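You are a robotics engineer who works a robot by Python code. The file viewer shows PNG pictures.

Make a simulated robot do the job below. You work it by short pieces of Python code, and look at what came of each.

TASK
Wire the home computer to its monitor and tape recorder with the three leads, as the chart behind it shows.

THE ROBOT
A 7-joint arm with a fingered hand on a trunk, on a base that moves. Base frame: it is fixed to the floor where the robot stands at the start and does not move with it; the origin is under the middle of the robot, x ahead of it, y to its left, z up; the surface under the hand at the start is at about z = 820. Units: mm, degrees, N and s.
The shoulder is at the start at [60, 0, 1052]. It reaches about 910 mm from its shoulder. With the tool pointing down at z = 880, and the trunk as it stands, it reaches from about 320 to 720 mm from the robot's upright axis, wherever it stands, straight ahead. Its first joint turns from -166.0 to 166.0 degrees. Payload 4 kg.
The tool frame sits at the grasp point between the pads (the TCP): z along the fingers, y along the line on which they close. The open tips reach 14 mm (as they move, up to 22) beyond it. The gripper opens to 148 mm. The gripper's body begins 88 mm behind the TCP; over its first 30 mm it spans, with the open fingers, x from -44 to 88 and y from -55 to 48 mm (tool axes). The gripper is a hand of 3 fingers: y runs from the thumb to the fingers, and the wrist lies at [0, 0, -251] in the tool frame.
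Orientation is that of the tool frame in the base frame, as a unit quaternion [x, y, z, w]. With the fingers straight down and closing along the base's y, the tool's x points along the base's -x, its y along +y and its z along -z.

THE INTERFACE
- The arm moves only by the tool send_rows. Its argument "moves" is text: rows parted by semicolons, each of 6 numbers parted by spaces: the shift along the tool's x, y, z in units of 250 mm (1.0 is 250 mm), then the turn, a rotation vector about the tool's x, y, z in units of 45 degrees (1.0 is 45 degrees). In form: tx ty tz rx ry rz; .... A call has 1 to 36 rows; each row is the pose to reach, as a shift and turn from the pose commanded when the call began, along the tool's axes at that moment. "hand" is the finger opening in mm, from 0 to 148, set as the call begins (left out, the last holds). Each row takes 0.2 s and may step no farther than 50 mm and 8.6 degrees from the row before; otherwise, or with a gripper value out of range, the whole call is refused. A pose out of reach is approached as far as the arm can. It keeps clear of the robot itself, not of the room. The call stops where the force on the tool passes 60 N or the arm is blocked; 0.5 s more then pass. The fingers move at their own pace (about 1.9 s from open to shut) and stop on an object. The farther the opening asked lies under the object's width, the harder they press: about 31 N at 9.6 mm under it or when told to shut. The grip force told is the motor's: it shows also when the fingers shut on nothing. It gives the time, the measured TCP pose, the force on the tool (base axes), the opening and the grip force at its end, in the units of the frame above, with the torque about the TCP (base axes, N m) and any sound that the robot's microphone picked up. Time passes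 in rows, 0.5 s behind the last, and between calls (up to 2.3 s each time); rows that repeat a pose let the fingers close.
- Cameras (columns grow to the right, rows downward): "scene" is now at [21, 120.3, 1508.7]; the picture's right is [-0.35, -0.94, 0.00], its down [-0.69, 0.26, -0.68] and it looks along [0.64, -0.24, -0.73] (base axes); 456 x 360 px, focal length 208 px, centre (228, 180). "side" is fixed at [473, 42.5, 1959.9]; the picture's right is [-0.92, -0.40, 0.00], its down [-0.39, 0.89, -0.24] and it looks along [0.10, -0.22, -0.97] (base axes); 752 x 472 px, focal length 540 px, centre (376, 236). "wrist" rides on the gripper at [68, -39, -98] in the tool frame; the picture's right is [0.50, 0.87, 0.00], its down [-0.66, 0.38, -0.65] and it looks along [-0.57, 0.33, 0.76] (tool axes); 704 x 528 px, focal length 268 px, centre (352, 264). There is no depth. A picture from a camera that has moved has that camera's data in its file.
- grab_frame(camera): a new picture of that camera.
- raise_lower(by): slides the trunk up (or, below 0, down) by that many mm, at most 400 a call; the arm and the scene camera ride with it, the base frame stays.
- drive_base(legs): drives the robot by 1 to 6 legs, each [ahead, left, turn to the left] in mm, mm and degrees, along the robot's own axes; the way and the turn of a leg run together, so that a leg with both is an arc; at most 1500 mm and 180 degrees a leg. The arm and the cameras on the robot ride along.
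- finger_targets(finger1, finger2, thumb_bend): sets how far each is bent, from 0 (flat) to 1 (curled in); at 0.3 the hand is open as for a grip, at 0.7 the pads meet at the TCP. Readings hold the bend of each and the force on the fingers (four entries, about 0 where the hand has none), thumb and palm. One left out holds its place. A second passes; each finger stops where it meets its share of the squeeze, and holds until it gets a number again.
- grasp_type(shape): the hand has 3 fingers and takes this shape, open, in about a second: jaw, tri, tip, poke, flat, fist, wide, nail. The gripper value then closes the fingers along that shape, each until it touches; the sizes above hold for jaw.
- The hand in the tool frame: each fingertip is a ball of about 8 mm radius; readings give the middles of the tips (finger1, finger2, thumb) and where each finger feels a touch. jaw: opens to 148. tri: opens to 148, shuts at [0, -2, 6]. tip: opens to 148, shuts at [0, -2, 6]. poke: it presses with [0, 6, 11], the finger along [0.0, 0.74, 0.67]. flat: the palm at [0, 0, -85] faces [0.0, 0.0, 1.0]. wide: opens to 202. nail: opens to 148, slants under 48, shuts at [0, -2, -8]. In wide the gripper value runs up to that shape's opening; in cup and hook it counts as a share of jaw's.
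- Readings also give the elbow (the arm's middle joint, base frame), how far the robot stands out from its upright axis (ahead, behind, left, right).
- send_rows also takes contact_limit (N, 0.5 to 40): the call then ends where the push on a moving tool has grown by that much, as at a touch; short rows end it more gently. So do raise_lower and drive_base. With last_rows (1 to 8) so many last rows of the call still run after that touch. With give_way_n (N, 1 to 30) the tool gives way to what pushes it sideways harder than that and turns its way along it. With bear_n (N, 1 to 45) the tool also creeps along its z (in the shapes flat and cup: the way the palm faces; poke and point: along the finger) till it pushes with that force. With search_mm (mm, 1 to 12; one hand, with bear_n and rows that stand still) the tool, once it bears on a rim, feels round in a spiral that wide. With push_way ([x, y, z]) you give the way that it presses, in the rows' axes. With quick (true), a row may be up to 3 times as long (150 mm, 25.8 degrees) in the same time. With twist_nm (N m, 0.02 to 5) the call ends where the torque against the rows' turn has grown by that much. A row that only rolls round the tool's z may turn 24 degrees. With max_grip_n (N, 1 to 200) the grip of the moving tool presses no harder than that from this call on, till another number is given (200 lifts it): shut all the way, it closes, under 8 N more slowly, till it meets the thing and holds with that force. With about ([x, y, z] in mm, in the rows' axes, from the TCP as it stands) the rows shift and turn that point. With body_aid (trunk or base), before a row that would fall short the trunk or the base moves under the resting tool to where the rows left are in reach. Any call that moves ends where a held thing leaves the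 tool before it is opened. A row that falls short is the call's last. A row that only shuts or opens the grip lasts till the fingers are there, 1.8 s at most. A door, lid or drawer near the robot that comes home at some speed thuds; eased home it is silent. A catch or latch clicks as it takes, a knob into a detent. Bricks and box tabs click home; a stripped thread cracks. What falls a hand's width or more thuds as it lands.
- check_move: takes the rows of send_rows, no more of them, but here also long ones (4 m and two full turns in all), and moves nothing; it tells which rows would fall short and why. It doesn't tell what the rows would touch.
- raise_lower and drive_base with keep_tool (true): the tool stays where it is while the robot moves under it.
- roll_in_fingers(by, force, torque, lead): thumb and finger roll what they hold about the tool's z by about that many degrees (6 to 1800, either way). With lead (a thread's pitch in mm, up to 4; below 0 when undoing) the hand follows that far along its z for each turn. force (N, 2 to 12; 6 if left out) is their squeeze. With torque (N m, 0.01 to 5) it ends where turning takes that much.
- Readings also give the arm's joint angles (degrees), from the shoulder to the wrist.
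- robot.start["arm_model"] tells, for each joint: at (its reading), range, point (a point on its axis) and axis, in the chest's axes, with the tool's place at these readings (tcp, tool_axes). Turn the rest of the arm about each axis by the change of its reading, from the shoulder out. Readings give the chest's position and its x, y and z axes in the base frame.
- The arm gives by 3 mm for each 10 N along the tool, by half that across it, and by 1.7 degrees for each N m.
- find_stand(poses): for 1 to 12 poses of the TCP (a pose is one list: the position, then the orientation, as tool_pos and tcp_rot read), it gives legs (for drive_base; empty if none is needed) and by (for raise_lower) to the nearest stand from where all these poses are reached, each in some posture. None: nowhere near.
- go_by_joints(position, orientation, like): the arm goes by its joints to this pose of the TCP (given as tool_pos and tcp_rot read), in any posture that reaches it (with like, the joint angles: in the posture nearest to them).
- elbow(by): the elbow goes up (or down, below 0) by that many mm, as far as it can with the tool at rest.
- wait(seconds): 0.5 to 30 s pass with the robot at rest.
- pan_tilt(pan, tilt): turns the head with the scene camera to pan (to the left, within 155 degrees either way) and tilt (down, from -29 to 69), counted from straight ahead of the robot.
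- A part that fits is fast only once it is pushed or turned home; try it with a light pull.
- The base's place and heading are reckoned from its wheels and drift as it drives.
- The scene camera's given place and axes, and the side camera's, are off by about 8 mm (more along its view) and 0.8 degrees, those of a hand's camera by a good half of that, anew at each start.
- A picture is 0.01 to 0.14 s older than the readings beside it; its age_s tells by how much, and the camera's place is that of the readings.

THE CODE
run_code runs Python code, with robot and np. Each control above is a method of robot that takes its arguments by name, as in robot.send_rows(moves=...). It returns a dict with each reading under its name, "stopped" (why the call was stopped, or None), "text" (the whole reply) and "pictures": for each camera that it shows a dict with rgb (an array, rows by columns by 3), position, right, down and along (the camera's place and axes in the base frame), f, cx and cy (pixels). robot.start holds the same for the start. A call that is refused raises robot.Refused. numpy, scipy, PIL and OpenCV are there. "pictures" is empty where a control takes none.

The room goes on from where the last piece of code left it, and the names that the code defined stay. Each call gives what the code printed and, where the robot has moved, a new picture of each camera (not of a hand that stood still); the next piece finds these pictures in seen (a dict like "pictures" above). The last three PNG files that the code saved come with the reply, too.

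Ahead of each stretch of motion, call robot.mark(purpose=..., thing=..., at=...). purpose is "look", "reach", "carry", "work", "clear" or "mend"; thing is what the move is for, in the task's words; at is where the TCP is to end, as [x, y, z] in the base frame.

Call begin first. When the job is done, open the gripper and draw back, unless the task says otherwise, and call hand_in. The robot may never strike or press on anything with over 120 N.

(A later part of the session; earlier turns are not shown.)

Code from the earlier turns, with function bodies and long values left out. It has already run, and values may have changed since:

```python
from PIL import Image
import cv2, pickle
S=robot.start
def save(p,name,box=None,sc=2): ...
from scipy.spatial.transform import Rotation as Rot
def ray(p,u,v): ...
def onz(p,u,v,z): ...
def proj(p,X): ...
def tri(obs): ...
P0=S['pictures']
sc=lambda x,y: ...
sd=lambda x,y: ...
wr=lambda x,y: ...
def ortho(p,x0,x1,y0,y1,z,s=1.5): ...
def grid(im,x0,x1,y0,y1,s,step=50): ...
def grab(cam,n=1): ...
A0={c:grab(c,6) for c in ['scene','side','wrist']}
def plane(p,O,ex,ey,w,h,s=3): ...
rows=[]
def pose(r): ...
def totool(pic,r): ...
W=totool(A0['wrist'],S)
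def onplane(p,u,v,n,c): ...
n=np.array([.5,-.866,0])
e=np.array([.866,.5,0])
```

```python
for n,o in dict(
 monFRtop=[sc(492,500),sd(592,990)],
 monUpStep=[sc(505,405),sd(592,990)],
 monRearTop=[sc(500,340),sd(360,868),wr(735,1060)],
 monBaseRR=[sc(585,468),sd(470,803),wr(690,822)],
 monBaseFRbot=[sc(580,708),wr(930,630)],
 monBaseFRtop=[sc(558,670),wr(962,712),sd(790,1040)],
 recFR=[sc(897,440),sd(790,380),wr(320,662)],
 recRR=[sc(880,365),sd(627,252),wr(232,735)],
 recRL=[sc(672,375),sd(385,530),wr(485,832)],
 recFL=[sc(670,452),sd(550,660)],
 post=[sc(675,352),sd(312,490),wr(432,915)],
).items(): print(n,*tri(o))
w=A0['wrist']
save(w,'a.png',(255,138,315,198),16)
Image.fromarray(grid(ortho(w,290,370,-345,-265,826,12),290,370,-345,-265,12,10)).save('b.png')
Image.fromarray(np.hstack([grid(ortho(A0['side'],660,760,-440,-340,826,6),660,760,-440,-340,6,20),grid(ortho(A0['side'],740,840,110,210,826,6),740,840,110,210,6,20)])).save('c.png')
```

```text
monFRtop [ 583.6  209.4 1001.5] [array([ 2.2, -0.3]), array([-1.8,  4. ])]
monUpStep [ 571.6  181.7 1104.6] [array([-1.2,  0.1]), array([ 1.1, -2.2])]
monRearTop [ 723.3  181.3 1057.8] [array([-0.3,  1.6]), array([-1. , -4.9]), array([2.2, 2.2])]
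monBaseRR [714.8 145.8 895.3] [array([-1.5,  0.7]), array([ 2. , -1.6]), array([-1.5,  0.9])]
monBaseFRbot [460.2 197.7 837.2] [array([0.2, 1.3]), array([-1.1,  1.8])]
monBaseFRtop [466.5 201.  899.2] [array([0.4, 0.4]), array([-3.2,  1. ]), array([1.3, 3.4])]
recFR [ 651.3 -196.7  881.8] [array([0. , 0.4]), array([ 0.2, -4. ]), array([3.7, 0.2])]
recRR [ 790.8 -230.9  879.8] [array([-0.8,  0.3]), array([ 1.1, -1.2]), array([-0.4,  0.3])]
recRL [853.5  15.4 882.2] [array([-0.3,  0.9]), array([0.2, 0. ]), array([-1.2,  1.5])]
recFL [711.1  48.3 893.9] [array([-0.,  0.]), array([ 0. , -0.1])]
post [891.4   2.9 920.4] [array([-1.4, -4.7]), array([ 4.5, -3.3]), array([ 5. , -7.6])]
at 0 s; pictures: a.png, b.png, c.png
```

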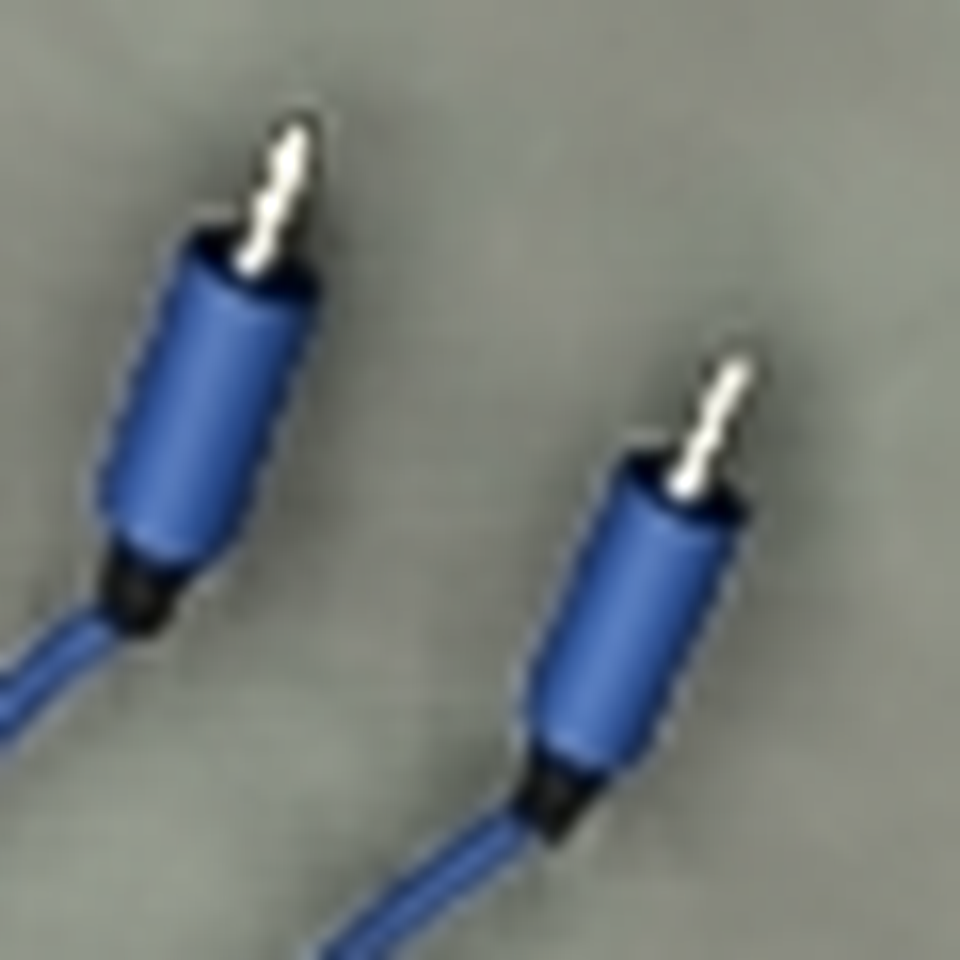

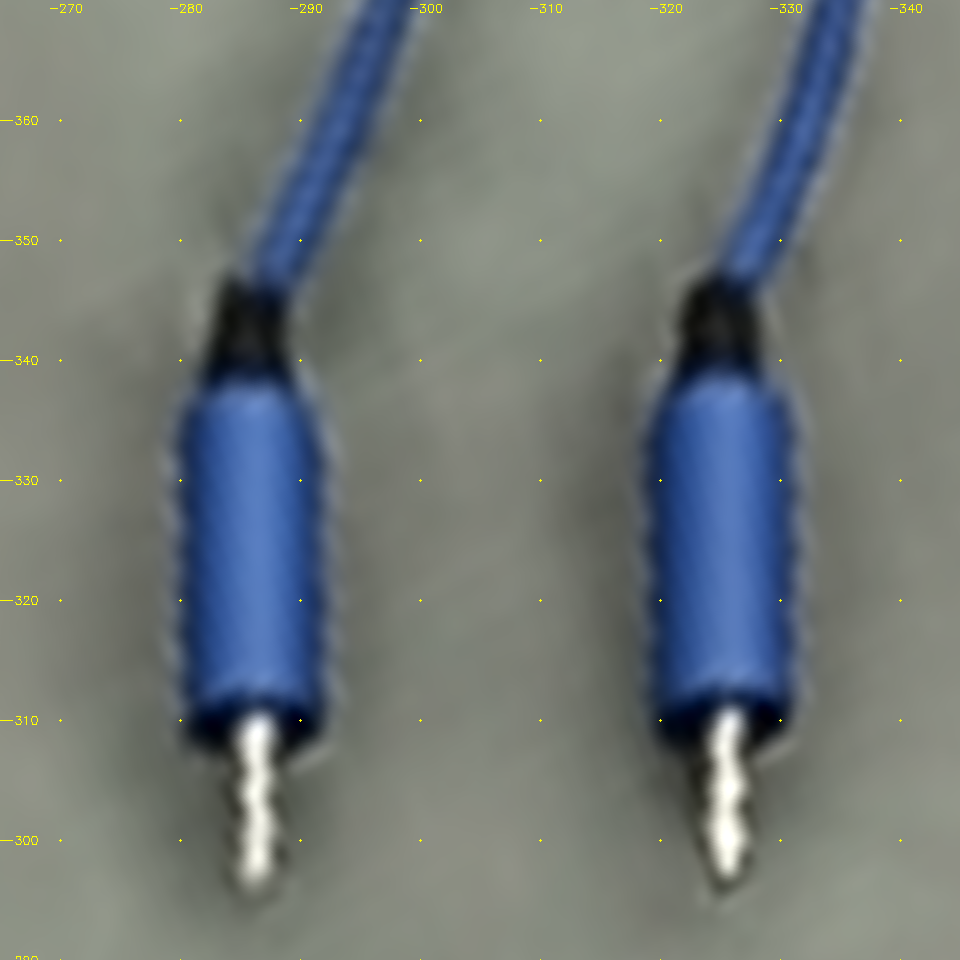

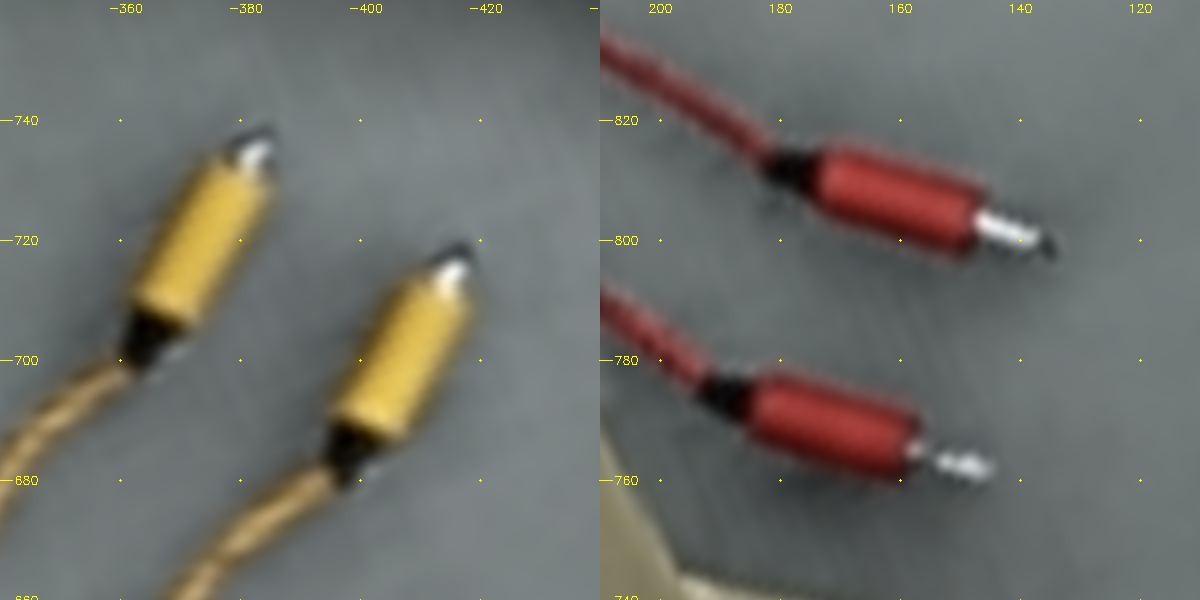

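```python
from scipy.interpolate import CubicSpline, PchipInterpolator
Z=np.array([0,0,1.])
dT=np.array([-np.sqrt(3)/2,-.5,0]); sT=np.array([-.5,np.sqrt(3)/2,0]); zT=np.array([0,0,1.])
def Fv(h): h=np.radians(h); return np.array([np.cos(h),np.sin(h),0.])
def Lv(h): return Fv(h+90)
def ori(h,tilt=0,roll=0):
    F,L=Fv(h),Lv(h);t=np.radians(tilt)
    z=-np.cos(t)*Z+np.sin(t)*F; d=np.cos(t)*F+np.sin(t)*Z
    R=np.stack([d,L,z],1)@np.stack([dT,sT,zT],1).T
    return Rot.from_rotvec(F*np.radians(roll)).as_matrix()@R
class St: pass
st=St(); st.r=S; st.p,st.R=pose(S); st.R=ori(-30); LOG=[]
def fmt(poses,p0=None,R0=None):
    p0=st.p if p0 is None else p0; R0=st.R if R0 is None else R0
    return '; '.join(' '.join('%.5f'%x for x in np.r_[R0.T@(p-p0)/250,np.degrees(Rot.from_matrix(R0.T@R).as_rotvec())/45]) for p,R in poses)
def path(wps,v=40,w=7.5,ease=True,off=np.zeros(3),start=None):
    # wps: (point,R); the point is 'off' in the tool frame
    p0,R0=start or (st.p,st.R)
    ps=[p0+R0@off]+[np.array(a,float) for a,b in wps]; Rs=[R0]+[b for a,b in wps]
    ang=[np.degrees(Rot.from_matrix(Rs[i].T@Rs[i+1]).magnitude()) for i in range(len(wps))]
    seg=[max(np.linalg.norm(ps[i+1]-ps[i])/v,ang[i]/w,1e-3) for i in range(len(wps))]
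    T=np.r_[0,np.cumsum(seg)]
    cs=PchipInterpolator(T,np.array(ps)) if len(wps)>1 else (lambda t:ps[0]+(ps[1]-ps[0])*t/T[-1])
    def at(t):
        i=min(np.searchsorted(T,t,'right')-1,len(wps)-1);a=(t-T[i])/seg[i]
        R=Rs[i]@Rot.from_rotvec(a*Rot.from_matrix(Rs[i].T@Rs[i+1]).as_rotvec()).as_matrix()
        return cs(t)-R@off,R
    n=max(1,int(np.ceil(T[-1]+(2 if ease and T[-1]>1 else 0))))
    while True:
        sp=np.ones(n)
        if ease and n>=4: sp[0]=sp[-1]=.35; sp[1]=sp[-2]=.75
        ts=np.cumsum(sp)/sp.sum()*T[-1]; out=[at(t) for t in ts]; q=[(p0,R0)]+out
        if all(np.linalg.norm(q[i+1][0]-q[i][0])<49 and np.degrees(Rot.from_matrix(q[i][1].T@q[i+1][1]).magnitude())<8.4 for i in range(n)): return out
        n+=1
def show(r):
    print('t',r['t'],'stopped:',r['stopped'],'| pos',r['tool_pos'],'F',r['force'],'T',r['torque'],'\n  bend',r['bend'],'ff',r['finger forces'],'tips',r['fingertips'],'w',r['gripper_width'],'gf',r['grasp_force'],'\n  q',r['joint angles'],'elbow',r['elbow'],'chest',r['chest position'])
    known=('t:','tool_pos','tcp_rot','force:','torque','gripper_w','grasp_f','shape','bend','finger forces','fingertips','joint ang','elbow','trunk tr','robot x','stands','chest','head')
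    for l in r['text'].split('\n'):
        if l.strip() and not l.startswith(known): print('  >>',l)
def note(r,quiet=False):
    st.r=r;LOG.append({k:v for k,v in r.items() if k!='pictures'})
    if not quiet: show(r)
    return r
def run(poses,quiet=False,**kw):
    assert len(poses)<=36,len(poses)
    r=robot.send_rows(moves=fmt(poses),**kw); note(r,quiet)
    if r['stopped'] or 'bear_n' in kw or 'give_way_n' in kw: st.p,st.R=pose(r)
    else: st.p,st.R=poses[-1]
    pm,Rm=pose(r)
    if not quiet: print('  meas-cmd',pm-st.p,np.degrees(Rot.from_matrix(Rm@st.R.T).as_rotvec()))
    return r
def chk(poses): print(robot.check_move(moves=fmt(poses))['text'])
def fingers(**kw): return note(robot.finger_targets(**kw))
PICS={}
def shot(name,cam='wrist',n=3):
    ps=[robot.grab_frame(camera=cam) for i in range(n)]
    p=dict(ps[-1]['pictures'][cam]); p['rgb']=np.clip(np.mean([q['pictures'][cam]['rgb'].astype(float) for q in ps],0)+.5,0,255).astype(np.uint8)
    r=ps[-1] if 'tool_pos' in ps[-1] else st.r
    p['r']={k:v for k,v in r.items() if k!='pictures'}; PICS[name]=p; return p
for c in A0: PICS['0'+c]=dict(A0[c],r={k:v for k,v in S.items() if k!='pictures'})
gap=np.array([659.,-77,0]); h=-15.5
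tgt=gap-41*Fv(h)+Z*945
P=path([((420,-165,1040),ori(-23)),(tgt,ori(h))])
print(len(P)); chk(P)
robot.mark(purpose='reach',thing='gap between the computer and the tape recorder',at=tgt.tolist())
fingers(finger1=1.0)
save(shot('curl'),'a.png',None,1.5)
```

```text
14
every row is in reach
fingertips at the last pose, as now bent (base frame): [[541.0, -44.0, 939.0], [679.0, -9.0, 939.0], [641.0, -146.0, 939.0]]
t 1.3 stopped: None | pos [214.5, -253.0, 1101.0] F [-0.8, -0.5, -0.1] T [-0.01, 0.02, -0.01] 
  bend [0.7, 0.3, 0.32] ff [0.1, 0.0, 0.1, 0.1, 0.0, 0.0] tips [[9.1, 5.9, 3.3], [-71.3, 41.1, 6.6], [0.1, -81.2, 6.6]] w 72.6 gf 0.0 
  q [4.2, -16.1, -44.0, 113.8, -11.4, 78.2, -134.7] elbow [-10.8, -18.5, 1386.4] chest [0.2, 0.5, 1052.1]
  >> mean force: [0.16, -0.15, 0.01]
at 1 s; pictures: scene, wrist, side, a.png
```

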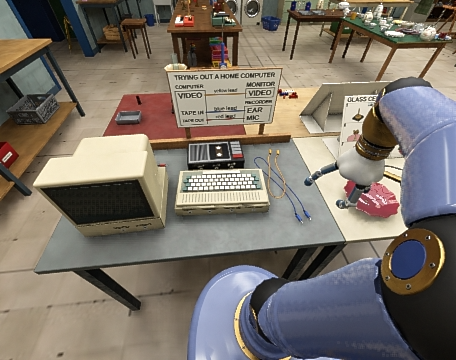

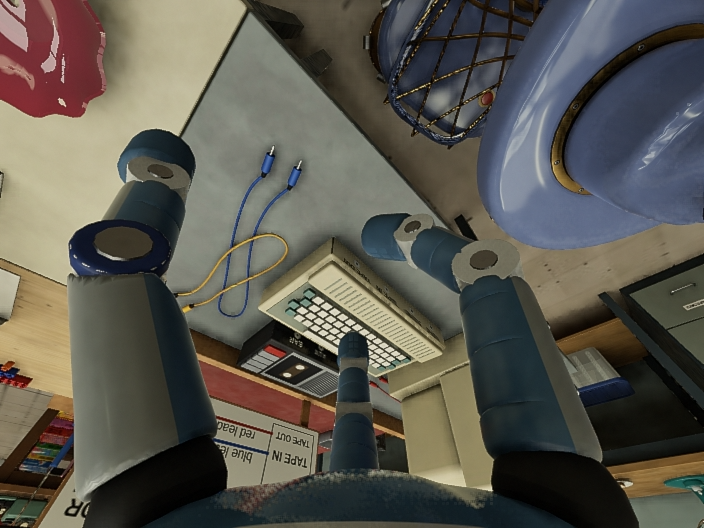

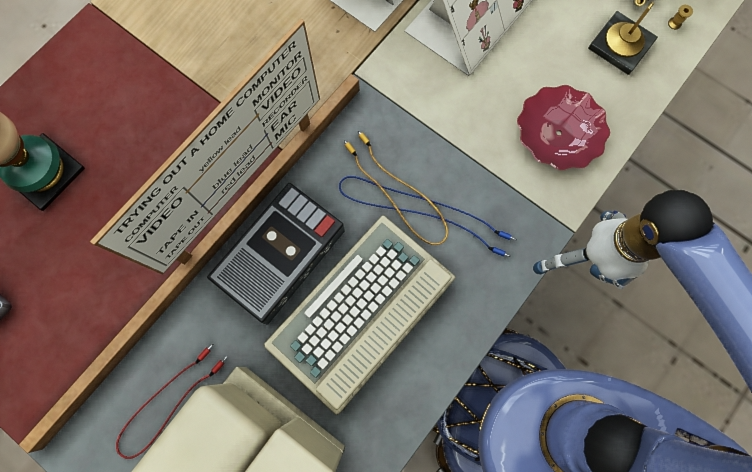

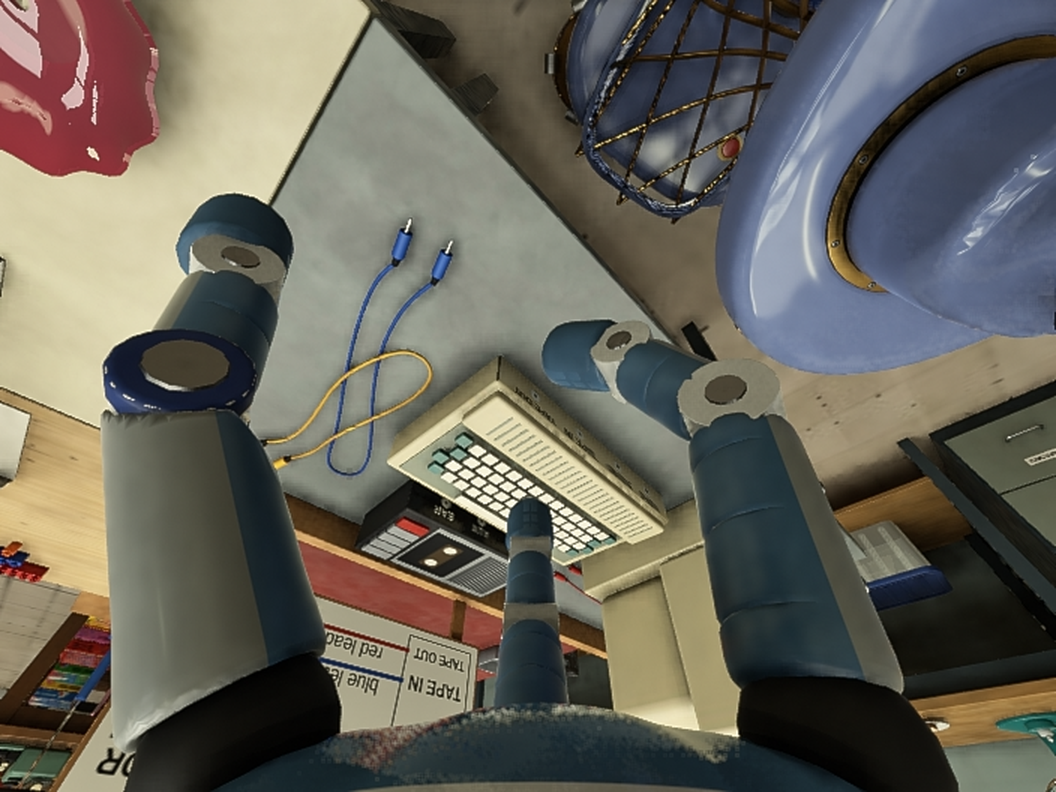

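```python
g=robot.grab_frame(camera='wrist'); print(g['text']); 
p=PICS['curl']; W=totool(p,p['r'])
n=np.array([.5,-.866,0]);e=np.array([.866,.5,0])
for (u,v) in [(725/1.5,388/1.5),(617/1.5,341/1.5)]:
    print('f1',[(lambda X:np.round([X@e,X[2]],1))(onplane(W,u,v,n,c)) for c in (8,10)])
print(proj(W,np.array(st.r['fingertips'])))
print(LOG[-1]['text'])
```

```text
taken
f1 [array([ 47.5, -39.4]), array([ 47.3, -41.4])]
f1 [array([ 30.9, -10.5]), array([ 31.2, -13.4])]
[[372.8 242.7]
 [352.  342.3]
 [171.8 163.2]]
t: 1.3
tool_pos: [214.5, -253.0, 1101.0]
tcp_rot: [0.0, 1.0, 0.001, 0.0]
force: [-0.8, -0.5, -0.1]
mean force: [0.16, -0.15, 0.01]
torque: [-0.01, 0.02, -0.01]
gripper_width: 72.6
grasp_force: 0.0
shape: fingers
bend: [0.7, 0.3, 0.32]
finger forces: [0.1, 0.0, 0.1, 0.1, 0.0, 0.0]
fingertips: [[9.1, 5.9, 3.3], [-71.3, 41.1, 6.6], [0.1, -81.2, 6.6]]
joint angles: [4.2, -16.1, -44.0, 113.8, -11.4, 78.2, -134.7]
elbow: [-10.8, -18.5, 1386.4]
trunk travel left (down, up): [-487.0, 103.0]
robot x, y, heading: [-1.9, 1.0, 0.0]
stands out: [298.0, 285.0, 314.0, 345.0]
chest position: [0.2, 0.5, 1052.1]
chest axes: [[1.0, 0.0, 0.0], [0.0, 1.0, 0.0], [0.0, 0.0, 1.0]]
head pan, tilt: [-20.7, 47.2]
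at 1 s; pictures: none, as the robot has not moved
```

```python
run(P)
p=shot('gap1'); save(p,'a.png',None,2)
```

```text
t 4.6 stopped: None | pos [619.1, -65.7, 945.5] F [0.4, -1.0, -0.9] T [0.01, -0.03, 0.01] 
  bend [1.0, 0.3, 0.31] ff [0.0, 0.0, 0.1, 0.0, 0.1, 0.1] tips [[-17.9, -11.2, -44.6], [-71.3, 41.1, 6.6], [0.1, -81.2, 6.6]] w 74.1 gf 0.1 
  q [-7.2, 43.2, -24.3, 70.4, 17.5, 70.0, -121.5] elbow [315.8, 17.1, 1277.0] chest [0.3, 0.6, 1052.1]
  >> joints allow a turn about the tool's z of: [320.0, -60.0]
  meas-cmd [-0.4  0.3  0.5] [ 0.   0.  -0.1]
at 5 s; pictures: scene, wrist, side, a.png
```

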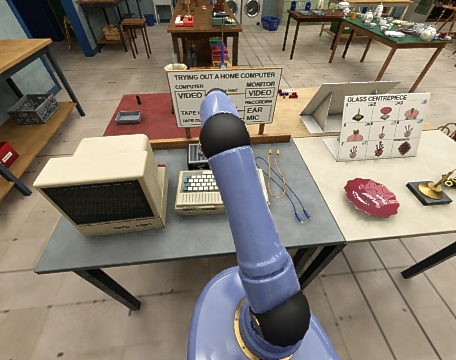

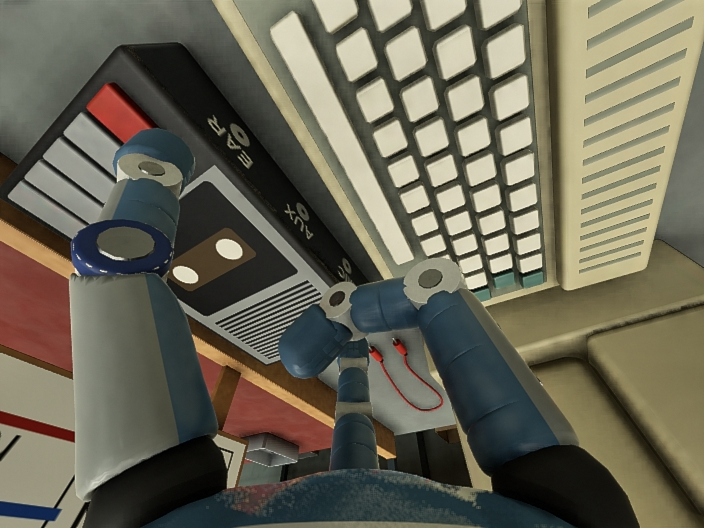

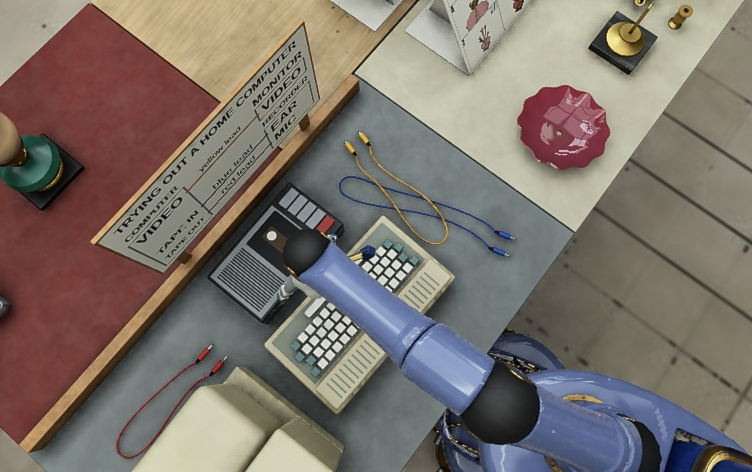

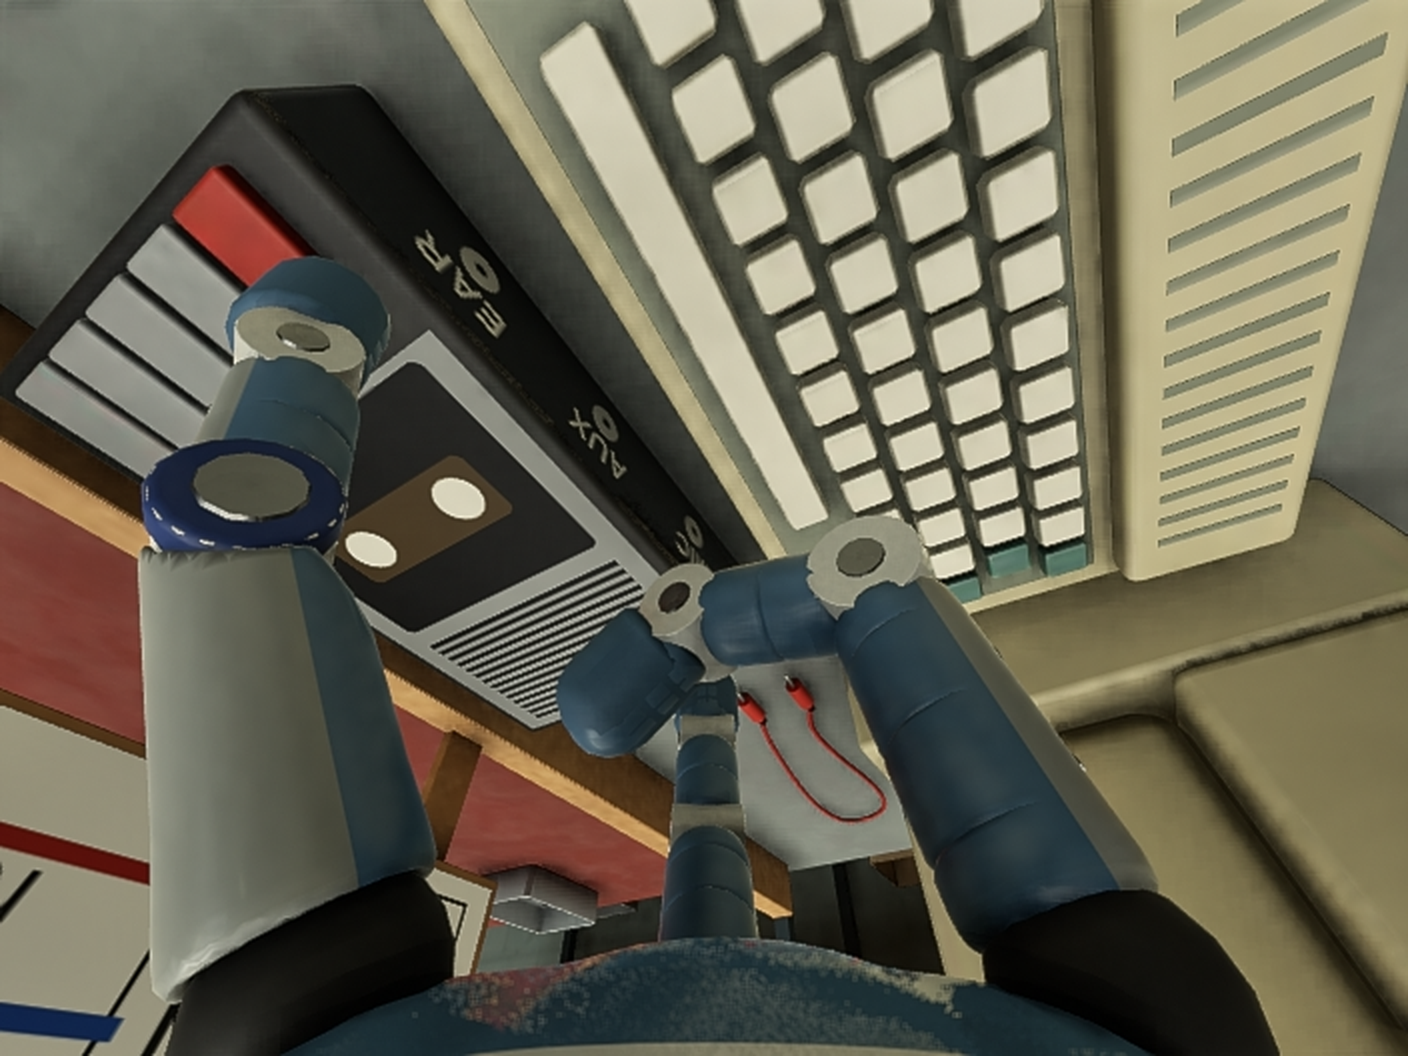

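```python
from scipy.optimize import least_squares
def blob(name,u,v,rad,thr=None,dark=False):
    im=PICS[name]['rgb'].astype(float).mean(2); 
    if dark: im=255-im
    for it in range(3):
        Y,X=np.mgrid[int(v-rad-1):int(v+rad+2),int(u-rad-1):int(u+rad+2)]
        m=(X+.5-u)**2+(Y+.5-v)**2<=rad**2; a=im[Y,X]
        lo,hi=np.percentile(a[m],15),np.percentile(a[m],97)
        w=np.clip((a-lo)/(hi-lo)*2-.5,0,1)*m
        u,v=(w*(X+.5)).sum()/w.sum(),(w*(Y+.5)).sum()/w.sum()
    return u,v
OBS={}
def add(pt,name,u,v,s=.5): OBS.setdefault(pt,{})[name]=(u,v,s)
for pt,name,u,v,rad in [('reel1','gap1',229,249,19),('reel2','gap1',185.5,275,17),('reel1','0side',291,250.7,8),('reel2','0side',271.7,235.7,8),
  ('reel1','0wrist',300.3,367,7),('reel2','0wrist',287,375,6),('reel1','0scene',218.7,154.5,3),('reel2','0scene',218.2,147.5,3)]:
    uv=blob(name,u,v,rad); print(pt,name,np.round(uv,1)); add(pt,name,*uv,.4)
def o3(pt,f,x,y,s=.7):
    p,u,v=f(x,y); add(pt,{id(P0['scene']):'0scene',id(P0['side']):'0side',id(P0['wrist']):'0wrist'}[id(p)],u,v,s)
for pt,l in dict(blue1=[(sc,1150,660),(sd,1275,405),(wr,323,127)],blue2=[(sc,1114,671),(sd,1256,456),(wr,404,170)],
  y1=[(sc,1001,407),(sd,810,143)],y2=[(sc,1032,409),(sd,851,115)],r1=[(sc,568,461),(sd,372,763)],r2=[(sd,413,801)],
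  ear=[(sc,845,466),(wr,411,646)],aux=[(sc,786,471),(wr,484,686)],tapeout=[(sc,935,636),(wr,592,431)],tapein=[(sc,847,641),(wr,681,507)],
  c3=[(sc,760,646),(wr,755,573)],c4=[(sc,680,650),(wr,812,621)],m1=[(sc,501,711),(wr,982,680)],m2=[(sc,413,722),(wr,1027,717)],
  gA=[(sd,707,814),(sc,658,554)],gB=[(sd,1002,481),(sc,955,546),(wr,447,521)],gC=[(sd,922,432),(wr,389,577)],gD=[(sd,956,440),(wr,400,552)]).items():
    for f,x,y in l: o3(pt,f,x,y)
add('ear','gap1',239,135);add('aux','gap1',302.7,211.5);add('r1','gap1',377,354.5,.7);add('r2','gap1',400,347.5,.7);add('gA','gap1',533,281,1)
o3('spR',sd,842,472,1);add('spR','gap1',281,23,1.5);o3('spL',sd,681,644,1);add('spL','gap1',405,262,1.5)
CAL={c:np.zeros(6) for c in ['wrist','side','scene']}
def camof(name): return 'side' if 'side' in name else 'scene' if 'scene' in name else 'wrist'
def fix(p,d):
    B=np.stack([p['right'],p['down'],p['along']],1); U,_,Vt=np.linalg.svd(B); B=U@Vt
    q=dict(p); q['position']=p['position']+B@d[:3]; B2=B@Rot.from_rotvec(np.radians(d[3:])).as_matrix()
    q['right'],q['down'],q['along']=B2.T; return q
def cam(name): return fix(PICS[name],CAL[camof(name)])
PTS={}; TOBS=[]; ZP={}
def BA(verbose=True):
    names=[k for k in OBS if len(OBS[k])>=2]; cs=list(CAL)
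    X0=[tri([(cam(n),u,v) for n,(u,v,s) in OBS[k].items()])[0] for k in names]
    def res(x,det=False):
        C={c:x[6*i:6*i+6] for i,c in enumerate(cs)}; X=x[18:].reshape(-1,3); cc={}; r=[]; D={}
        for i,k in enumerate(names):
            for n,(u,v,s) in OBS[k].items():
                if n not in cc: cc[n]=fix(PICS[n],C[camof(n)])
                e=proj(cc[n],X[i])-[u,v]; r+=list(e/s); D.setdefault(k,[]).append((n,np.round(e,1).tolist()))
            if k in ZP: r.append((X[i][2]-ZP[k][0])/ZP[k][1])
        for n,Xt,u,v,s in TOBS:
            pp,RR=pose(PICS[n]['r']); e=proj(fix(PICS[n],C[camof(n)]),pp+RR@np.array(Xt))-[u,v]; r+=list(e/s); D.setdefault('tool',[]).append((n,np.round(e,1).tolist()))
        for c in cs: r+=list(C[c][:3]/(3 if c=='wrist' else 6))+list(C[c][3:]/(.35 if c=='wrist' else .6))
        return D if det else np.array(r)
    s=least_squares(res,np.r_[np.concatenate([CAL[c] for c in cs]),np.ravel(X0)],loss='soft_l1')
    for i,c in enumerate(cs): CAL[c]=s.x[6*i:6*i+6]; print(c,np.round(CAL[c],2).tolist())
    D=res(s.x,True)
    for i,k in enumerate(names):
        PTS[k]=s.x[18+3*i:21+3*i]
        if verbose: print(k,PTS[k],D[k])
    print(D.get('tool'))
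TOBS.append(('0wrist',S['fingertips'][1],353,345.5,1.5))
BA()
g=cam('gap1')
for z in (872,): 
    for u,v in [(213,0),(300,149),(380,272)]: print('comp far edge',onz(g,u,v,z))
for u,v in [(180,44),(280,165),(365,268)]: print('rec bottom',onz(g,u,v,821))
pp,RR=pose(st.r); print('tips',[pp+RR@np.array(t) for t in st.r['fingertips']])
Image.fromarray(grid(ortho(g,560,780,-230,110,872,3.5),560,780,-230,110,3.5,20)).save('a.png')
```

```text
reel1 gap1 [229.2 249.2]
reel2 gap1 [185.6 274.8]
reel1 0side [290.8 250.9]
reel2 0side [271.7 235.8]
reel1 0wrist [300.1 367.4]
reel2 0wrist [287.1 375. ]
reel1 0scene [219.3 154.6]
reel2 0scene [218.4 147.7]
wrist [-1.17, -1.19, 0.93, 0.16, 0.12, -0.13]
side [2.25, -0.99, 1.01, -0.1, 0.28, -0.17]
scene [0.4, 3.58, -4.96, -0.36, 0.11, -0.15]
reel1 [ 717.3 -101.3  880.6] [('gap1', [-0.0, -0.0]), ('0side', [0.0, -0.0]), ('0wrist', [0.1, -0.0]), ('0scene', [-0.2, -0.1])]
reel2 [ 767.  -114.   880.5] [('gap1', [-0.0, -0.0]), ('0side', [0.0, -0.0]), ('0wrist', [0.1, -0.0]), ('0scene', [-0.2, -0.2])]
blue1 [ 321.9 -327.   823.7] [('0scene', [0.1, -0.2]), ('0side', [-0.1, 0.4]), ('0wrist', [-0.1, -0.1])]
blue2 [ 321.6 -286.6  824.9] [('0scene', [0.3, 0.0]), ('0side', [-0.1, 0.1]), ('0wrist', [0.0, 0.0])]
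y1 [ 713.4 -377.5  819.6] [('0scene', [0.1, -0.0]), ('0side', [-0.0, 0.0])]
y2 [ 694.  -410.   821.8] [('0scene', [-0.1, 0.0]), ('0side', [0.0, -0.0])]
r1 [796.2 158.5 827.3] [('0scene', [0.3, 0.2]), ('0side', [0.2, 0.5]), ('gap1', [-0.3, 0.1])]
r2 [760.  168.8 827. ] [('0side', [-0.0, -0.1]), ('gap1', [0.1, -0.0])]
ear [ 656.6 -140.4  842.6] [('0scene', [0.4, 0.4]), ('0wrist', [0.2, 0.1]), ('gap1', [-0.0, 0.0])]
aux [670.7 -73.1 847.5] [('0scene', [0.3, -0.0]), ('0wrist', [-0.3, -0.1]), ('gap1', [0.1, 0.0])]
tapeout [ 404.  -133.2  844. ] [('0scene', [0.1, 0.9]), ('0wrist', [-0.1, 0.2])]
tapein [429.6 -52.4 844.3] [('0scene', [0.1, 0.6]), ('0wrist', [-0.1, 0.2])]
c3 [455.1  26.8 846.1] [('0scene', [-0.0, -0.0]), ('0wrist', [0.0, -0.0])]
c4 [479.2  99.  843.7] [('0scene', [-0.0, -0.1]), ('0wrist', [0.0, -0.0])]
m1 [469.7 264.2 845.4] [('0scene', [0.0, 0.2]), ('0wrist', [-0.1, 0.1])]
m2 [487.6 338.  846.2] [('0scene', [-0.0, -0.3]), ('0wrist', [0.1, -0.2])]
gA [569.1  93.6 883.3] [('0side', [-0.1, 0.0]), ('0scene', [0.1, -0.1]), ('gap1', [0.1, -0.1])]
gB [ 480.  -185.9  877.7] [('0side', [0.1, -0.2]), ('0scene', [-0.4, -0.0]), ('0wrist', [0.0, -0.0])]
gC [ 543.8 -195.6  878. ] [('0side', [-0.0, -0.5]), ('0wrist', [0.4, -0.0])]
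gD [ 520.  -199.1  877.1] [('0side', [0.0, 0.0]), ('0wrist', [-0.0, 0.0])]
spR [ 578.8 -141.2  917.5] [('0side', [-0.2, -0.6]), ('gap1', [0.2, -0.0])]
spL [630.9   2.2 882.8] [('0side', [0.1, 0.1]), ('gap1', [-0.1, 0.1])]
[('0wrist', [-0.1, -0.3])]
comp far edge [ 599.5 -174.8  872. ]
comp far edge [ 624. -107.  872.]
comp far edge [657.4   4.2 872. ]
rec bottom [ 644.  -196.6  821. ]
rec bottom [ 663.8 -106.6  821. ]
rec bottom [693.   25.7 821. ]
tips [array([639.2, -72.1, 990.1]), array([678. ,  -8.2, 938.9]), array([ 639.1, -144.4,  938.9])]
at 5 s; pictures: a.png
```

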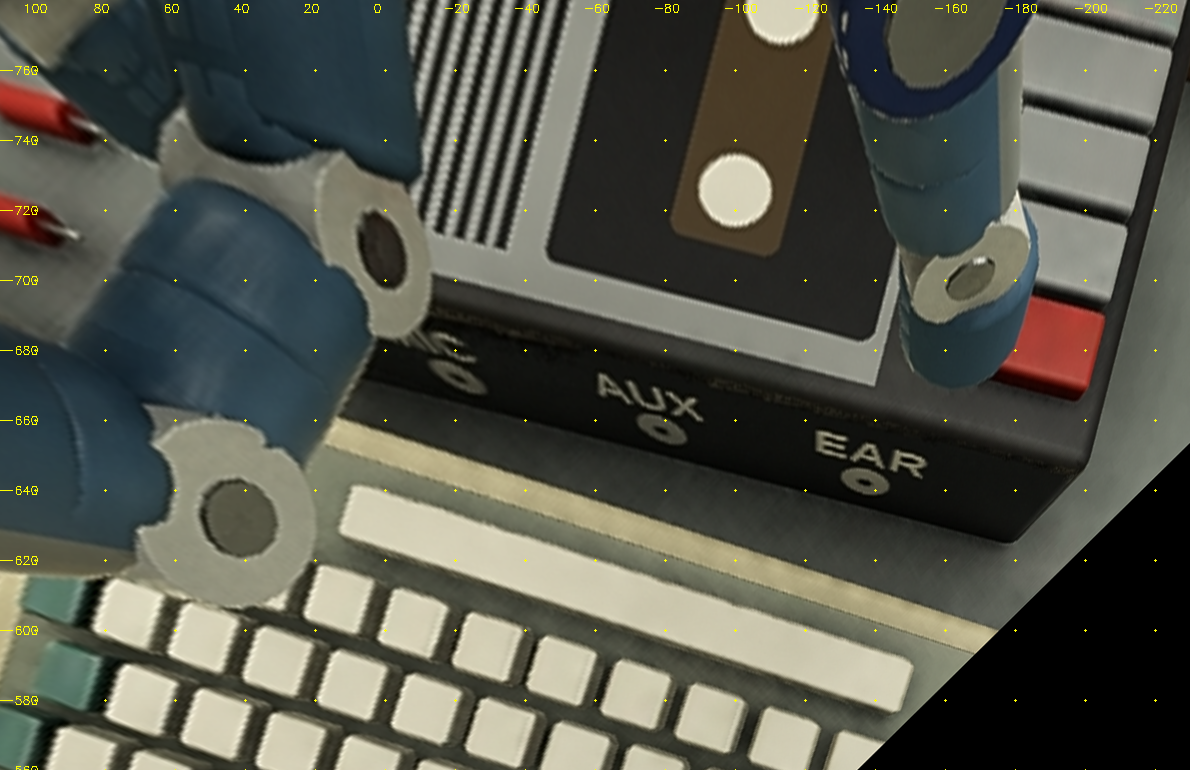

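```python
OBS.pop('spR');OBS.pop('spL')
mid=np.array([652.,-74.5,0]); h=-14.5
a=mid-41*Fv(h)
robot.mark(purpose='reach',thing='gap between the computer and the tape recorder',at=(a+Z*864).tolist())
run(path([(a+Z*895,ori(h))],v=30),quiet=True)
r=run(path([(a+Z*864,ori(h))],v=8,ease=False),contact_limit=5)
if not r['stopped']:
    b=a+Z*864+Fv(-12.7)*34
    robot.mark(purpose='work',thing='tape recorder, to make room before its sockets',at=b.tolist())
    r=run(path([(a+Z*864+Fv(-12.7)*8,ori(-12.7)),(b,ori(-12.7))],v=5,ease=False),contact_limit=22)
p=shot('gap2')
```

```text
t 7.6 stopped: None | pos [614.2, -63.9, 863.8] F [0.1, 0.5, 0.3] T [0.0, -0.01, -0.01] 
  bend [1.0, 0.3, 0.31] ff [0.1, 0.1, 0.0, 0.0, 0.0, 0.0] tips [[-17.9, -11.2, -44.6], [-71.3, 41.1, 6.6], [0.1, -81.2, 6.6]] w 74.1 gf 0.1 
  q [-6.4, 47.4, -21.3, 77.6, 18.4, 58.3, -123.7] elbow [328.7, 18.2, 1254.9] chest [0.3, 0.6, 1052.1]
  >> joints allow a turn about the tool's z of: [320.0, -90.0]
  meas-cmd [ 1.9  0.3 -0.2] [ 0.1  0.  -0.2]
t 9.4 stopped: None | pos [643.4, -71.8, 864.7] F [-6.6, 1.7, 0.1] T [-0.04, -0.02, -0.07] 
  bend [1.0, 0.31, 0.3] ff [0.0, 3.2, 0.1, 0.0, 3.9, 0.0] tips [[-17.9, -11.2, -44.6], [-67.8, 42.2, 7.1], [-0.3, -79.9, 6.1]] w 73.5 gf 3.7 
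  q [-3.7, 53.1, -20.2, 66.2, 17.9, 63.9, -123.9] elbow [349.3, 7.3, 1227.0] chest [-0.3, 0.7, 1052.1]
  >> touch: [-, [-77.2, 42.5, 4.8], [-5.1, -87.7, 5.0]]
  >> joints allow a turn about the tool's z of: [320.0, -80.0]
  meas-cmd [-2.1 -0.1  0.7] [ 0.1  0.2 -0.3]
at 9 s; pictures: scene, wrist, side
```

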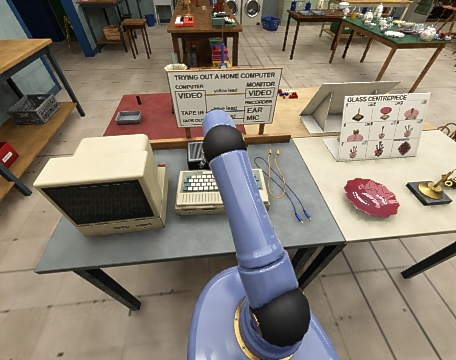

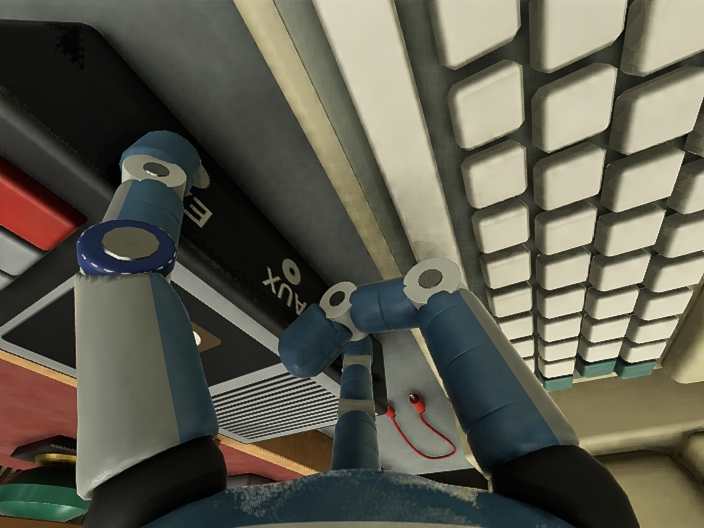

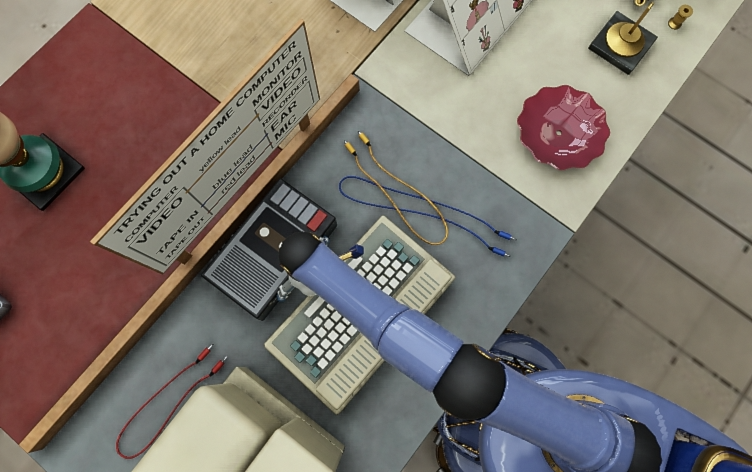

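```python
h=-17.9; e=np.array([632.5,-79,0])
a=e+Fv(h)*(13-41)+Z*863; b=a-Fv(h)*45
robot.mark(purpose='work',thing='home computer, to make room before the recorder',at=b.tolist())
run(path([(a,ori(h))],v=15),quiet=True)
r=run(path([(b,ori(h))],v=5,ease=False),contact_limit=25)
p=shot('gap3')
```

```text
t 14.0 stopped: None | pos [564.7, -55.5, 864.6] F [7.3, -2.1, 1.5] T [-0.01, 0.04, 0.05] 
  bend [1.0, 0.27, 0.31] ff [0.0, 3.6, 0.0, 0.0, 4.1, 0.0] tips [[-17.9, -11.2, -44.6], [-75.8, 40.0, 5.1], [0.0, -83.0, 5.8]] w 75.3 gf 3.9 
  q [-9.4, 39.9, -22.6, 92.2, 18.5, 51.5, -122.5] elbow [299.9, 26.7, 1289.2] chest [1.9, -0.1, 1051.6]
  >> touch: [-, [-67.4, 41.0, -8.2], [4.8, -77.5, -8.0]]
  >> joints allow a turn about the tool's z of: [320.0, -100.0]
  meas-cmd [1.7 1.1 1.6] [ 0.1 -0.1  0.5]
at 14 s; pictures: scene, wrist, side
```

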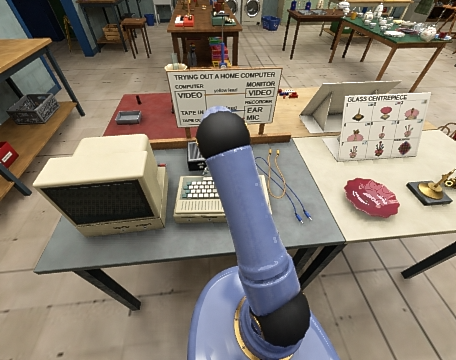

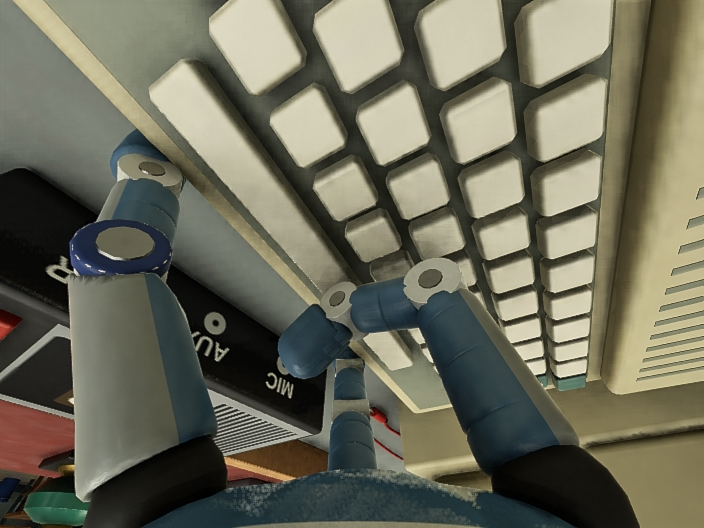

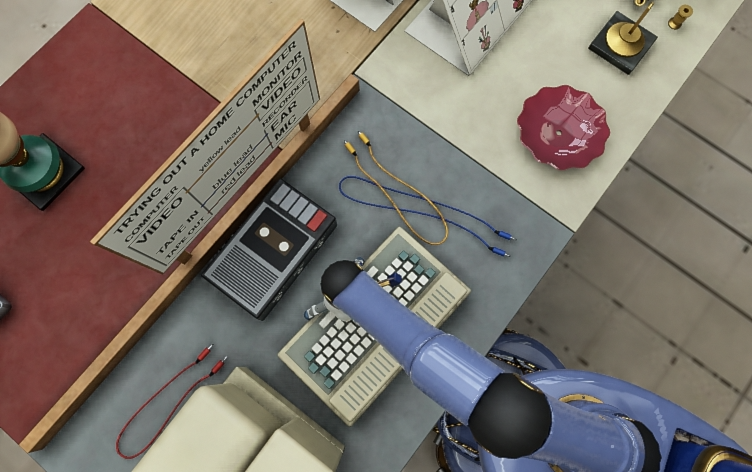

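```python
BA(False)
shot('s1side','side')
s1=cam('s1side'); s0=cam('0side')
print('comp corner',onz(s0,382.7,215.7,870),onz(s1,400,226,870),'rec corner',onz(s0,289,184,880),onz(s1,281,177.5,880))
OFF=dT*8+zT*9
y1=onz(s0,350,147.7,826); print(y1, onz(s0,80+797/3,100+124/3,826),onz(s0,80+826/3,100+164/3,826))
R=ori(-28,25); hov=y1-R[:,2]*70
p0=st.p+st.R@OFF
P=path([(p0+Fv(-18)*10+Z*45,ori(-18,2)),((640,-200,950),ori(-23,14)),(hov,R)],off=OFF)
print(len(P)); chk(P+path([(y1,R)],off=OFF,start=P[-1]))
robot.mark(purpose='reach',thing='first plug of the yellow lead',at=(y1-R@OFF).tolist())
run(P)
p=shot('y1a'); save(p,'a.png',None,2)
```

```text
wrist [-1.23, -1.22, 0.92, 0.15, 0.14, -0.11]
side [2.32, -0.65, 1.08, -0.09, 0.28, -0.15]
scene [0.36, 3.54, -4.99, -0.36, 0.12, -0.14]
[('0wrist', [-0.1, -0.3])]
comp corner [ 576.8 -248.1  870. ] [ 534.9 -242.3  870. ] rec corner [ 783.6 -229.1  880. ] [ 805.3 -235.2  880. ]
[ 711.7 -375.2  826. ] [ 727.  -385.2  826. ] [ 693.9 -364.8  826. ]
12
every row is in reach
fingertips at the last pose, as now bent (base frame): [[701.0, -370.0, 881.0], [774.0, -326.0, 847.0], [703.0, -452.0, 844.0]]
t 15.1 stopped: stopped in row 4: the held thing left the tool; the commanded pose is now the measured one | pos [570.4, -59.4, 903.9] F [-0.3, 0.7, 0.0] T [-0.01, -0.02, 0.02] 
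  bend [1.0, 0.28, 0.31] ff [0.0, 0.0, 0.1, 0.0, 0.1, 0.1] tips [[-17.9, -11.2, -44.6], [-72.4, 41.2, 5.4], [0.0, -81.6, 6.3]] w 74.4 gf 0.1 
  q [-10.9, 36.2, -24.8, 91.1, 17.5, 54.3, -121.3] elbow [284.8, 27.1, 1305.3] chest [1.4, 0.2, 1051.7]
  >> joints allow a turn about the tool's z of: [320.0, -100.0]
  >> stopped in row 4: the held thing left the tool; the commanded pose is now the measured one
  meas-cmd [0. 0. 0.] [0. 0. 0.]
at 15 s; pictures: scene, wrist, side, a.png
```

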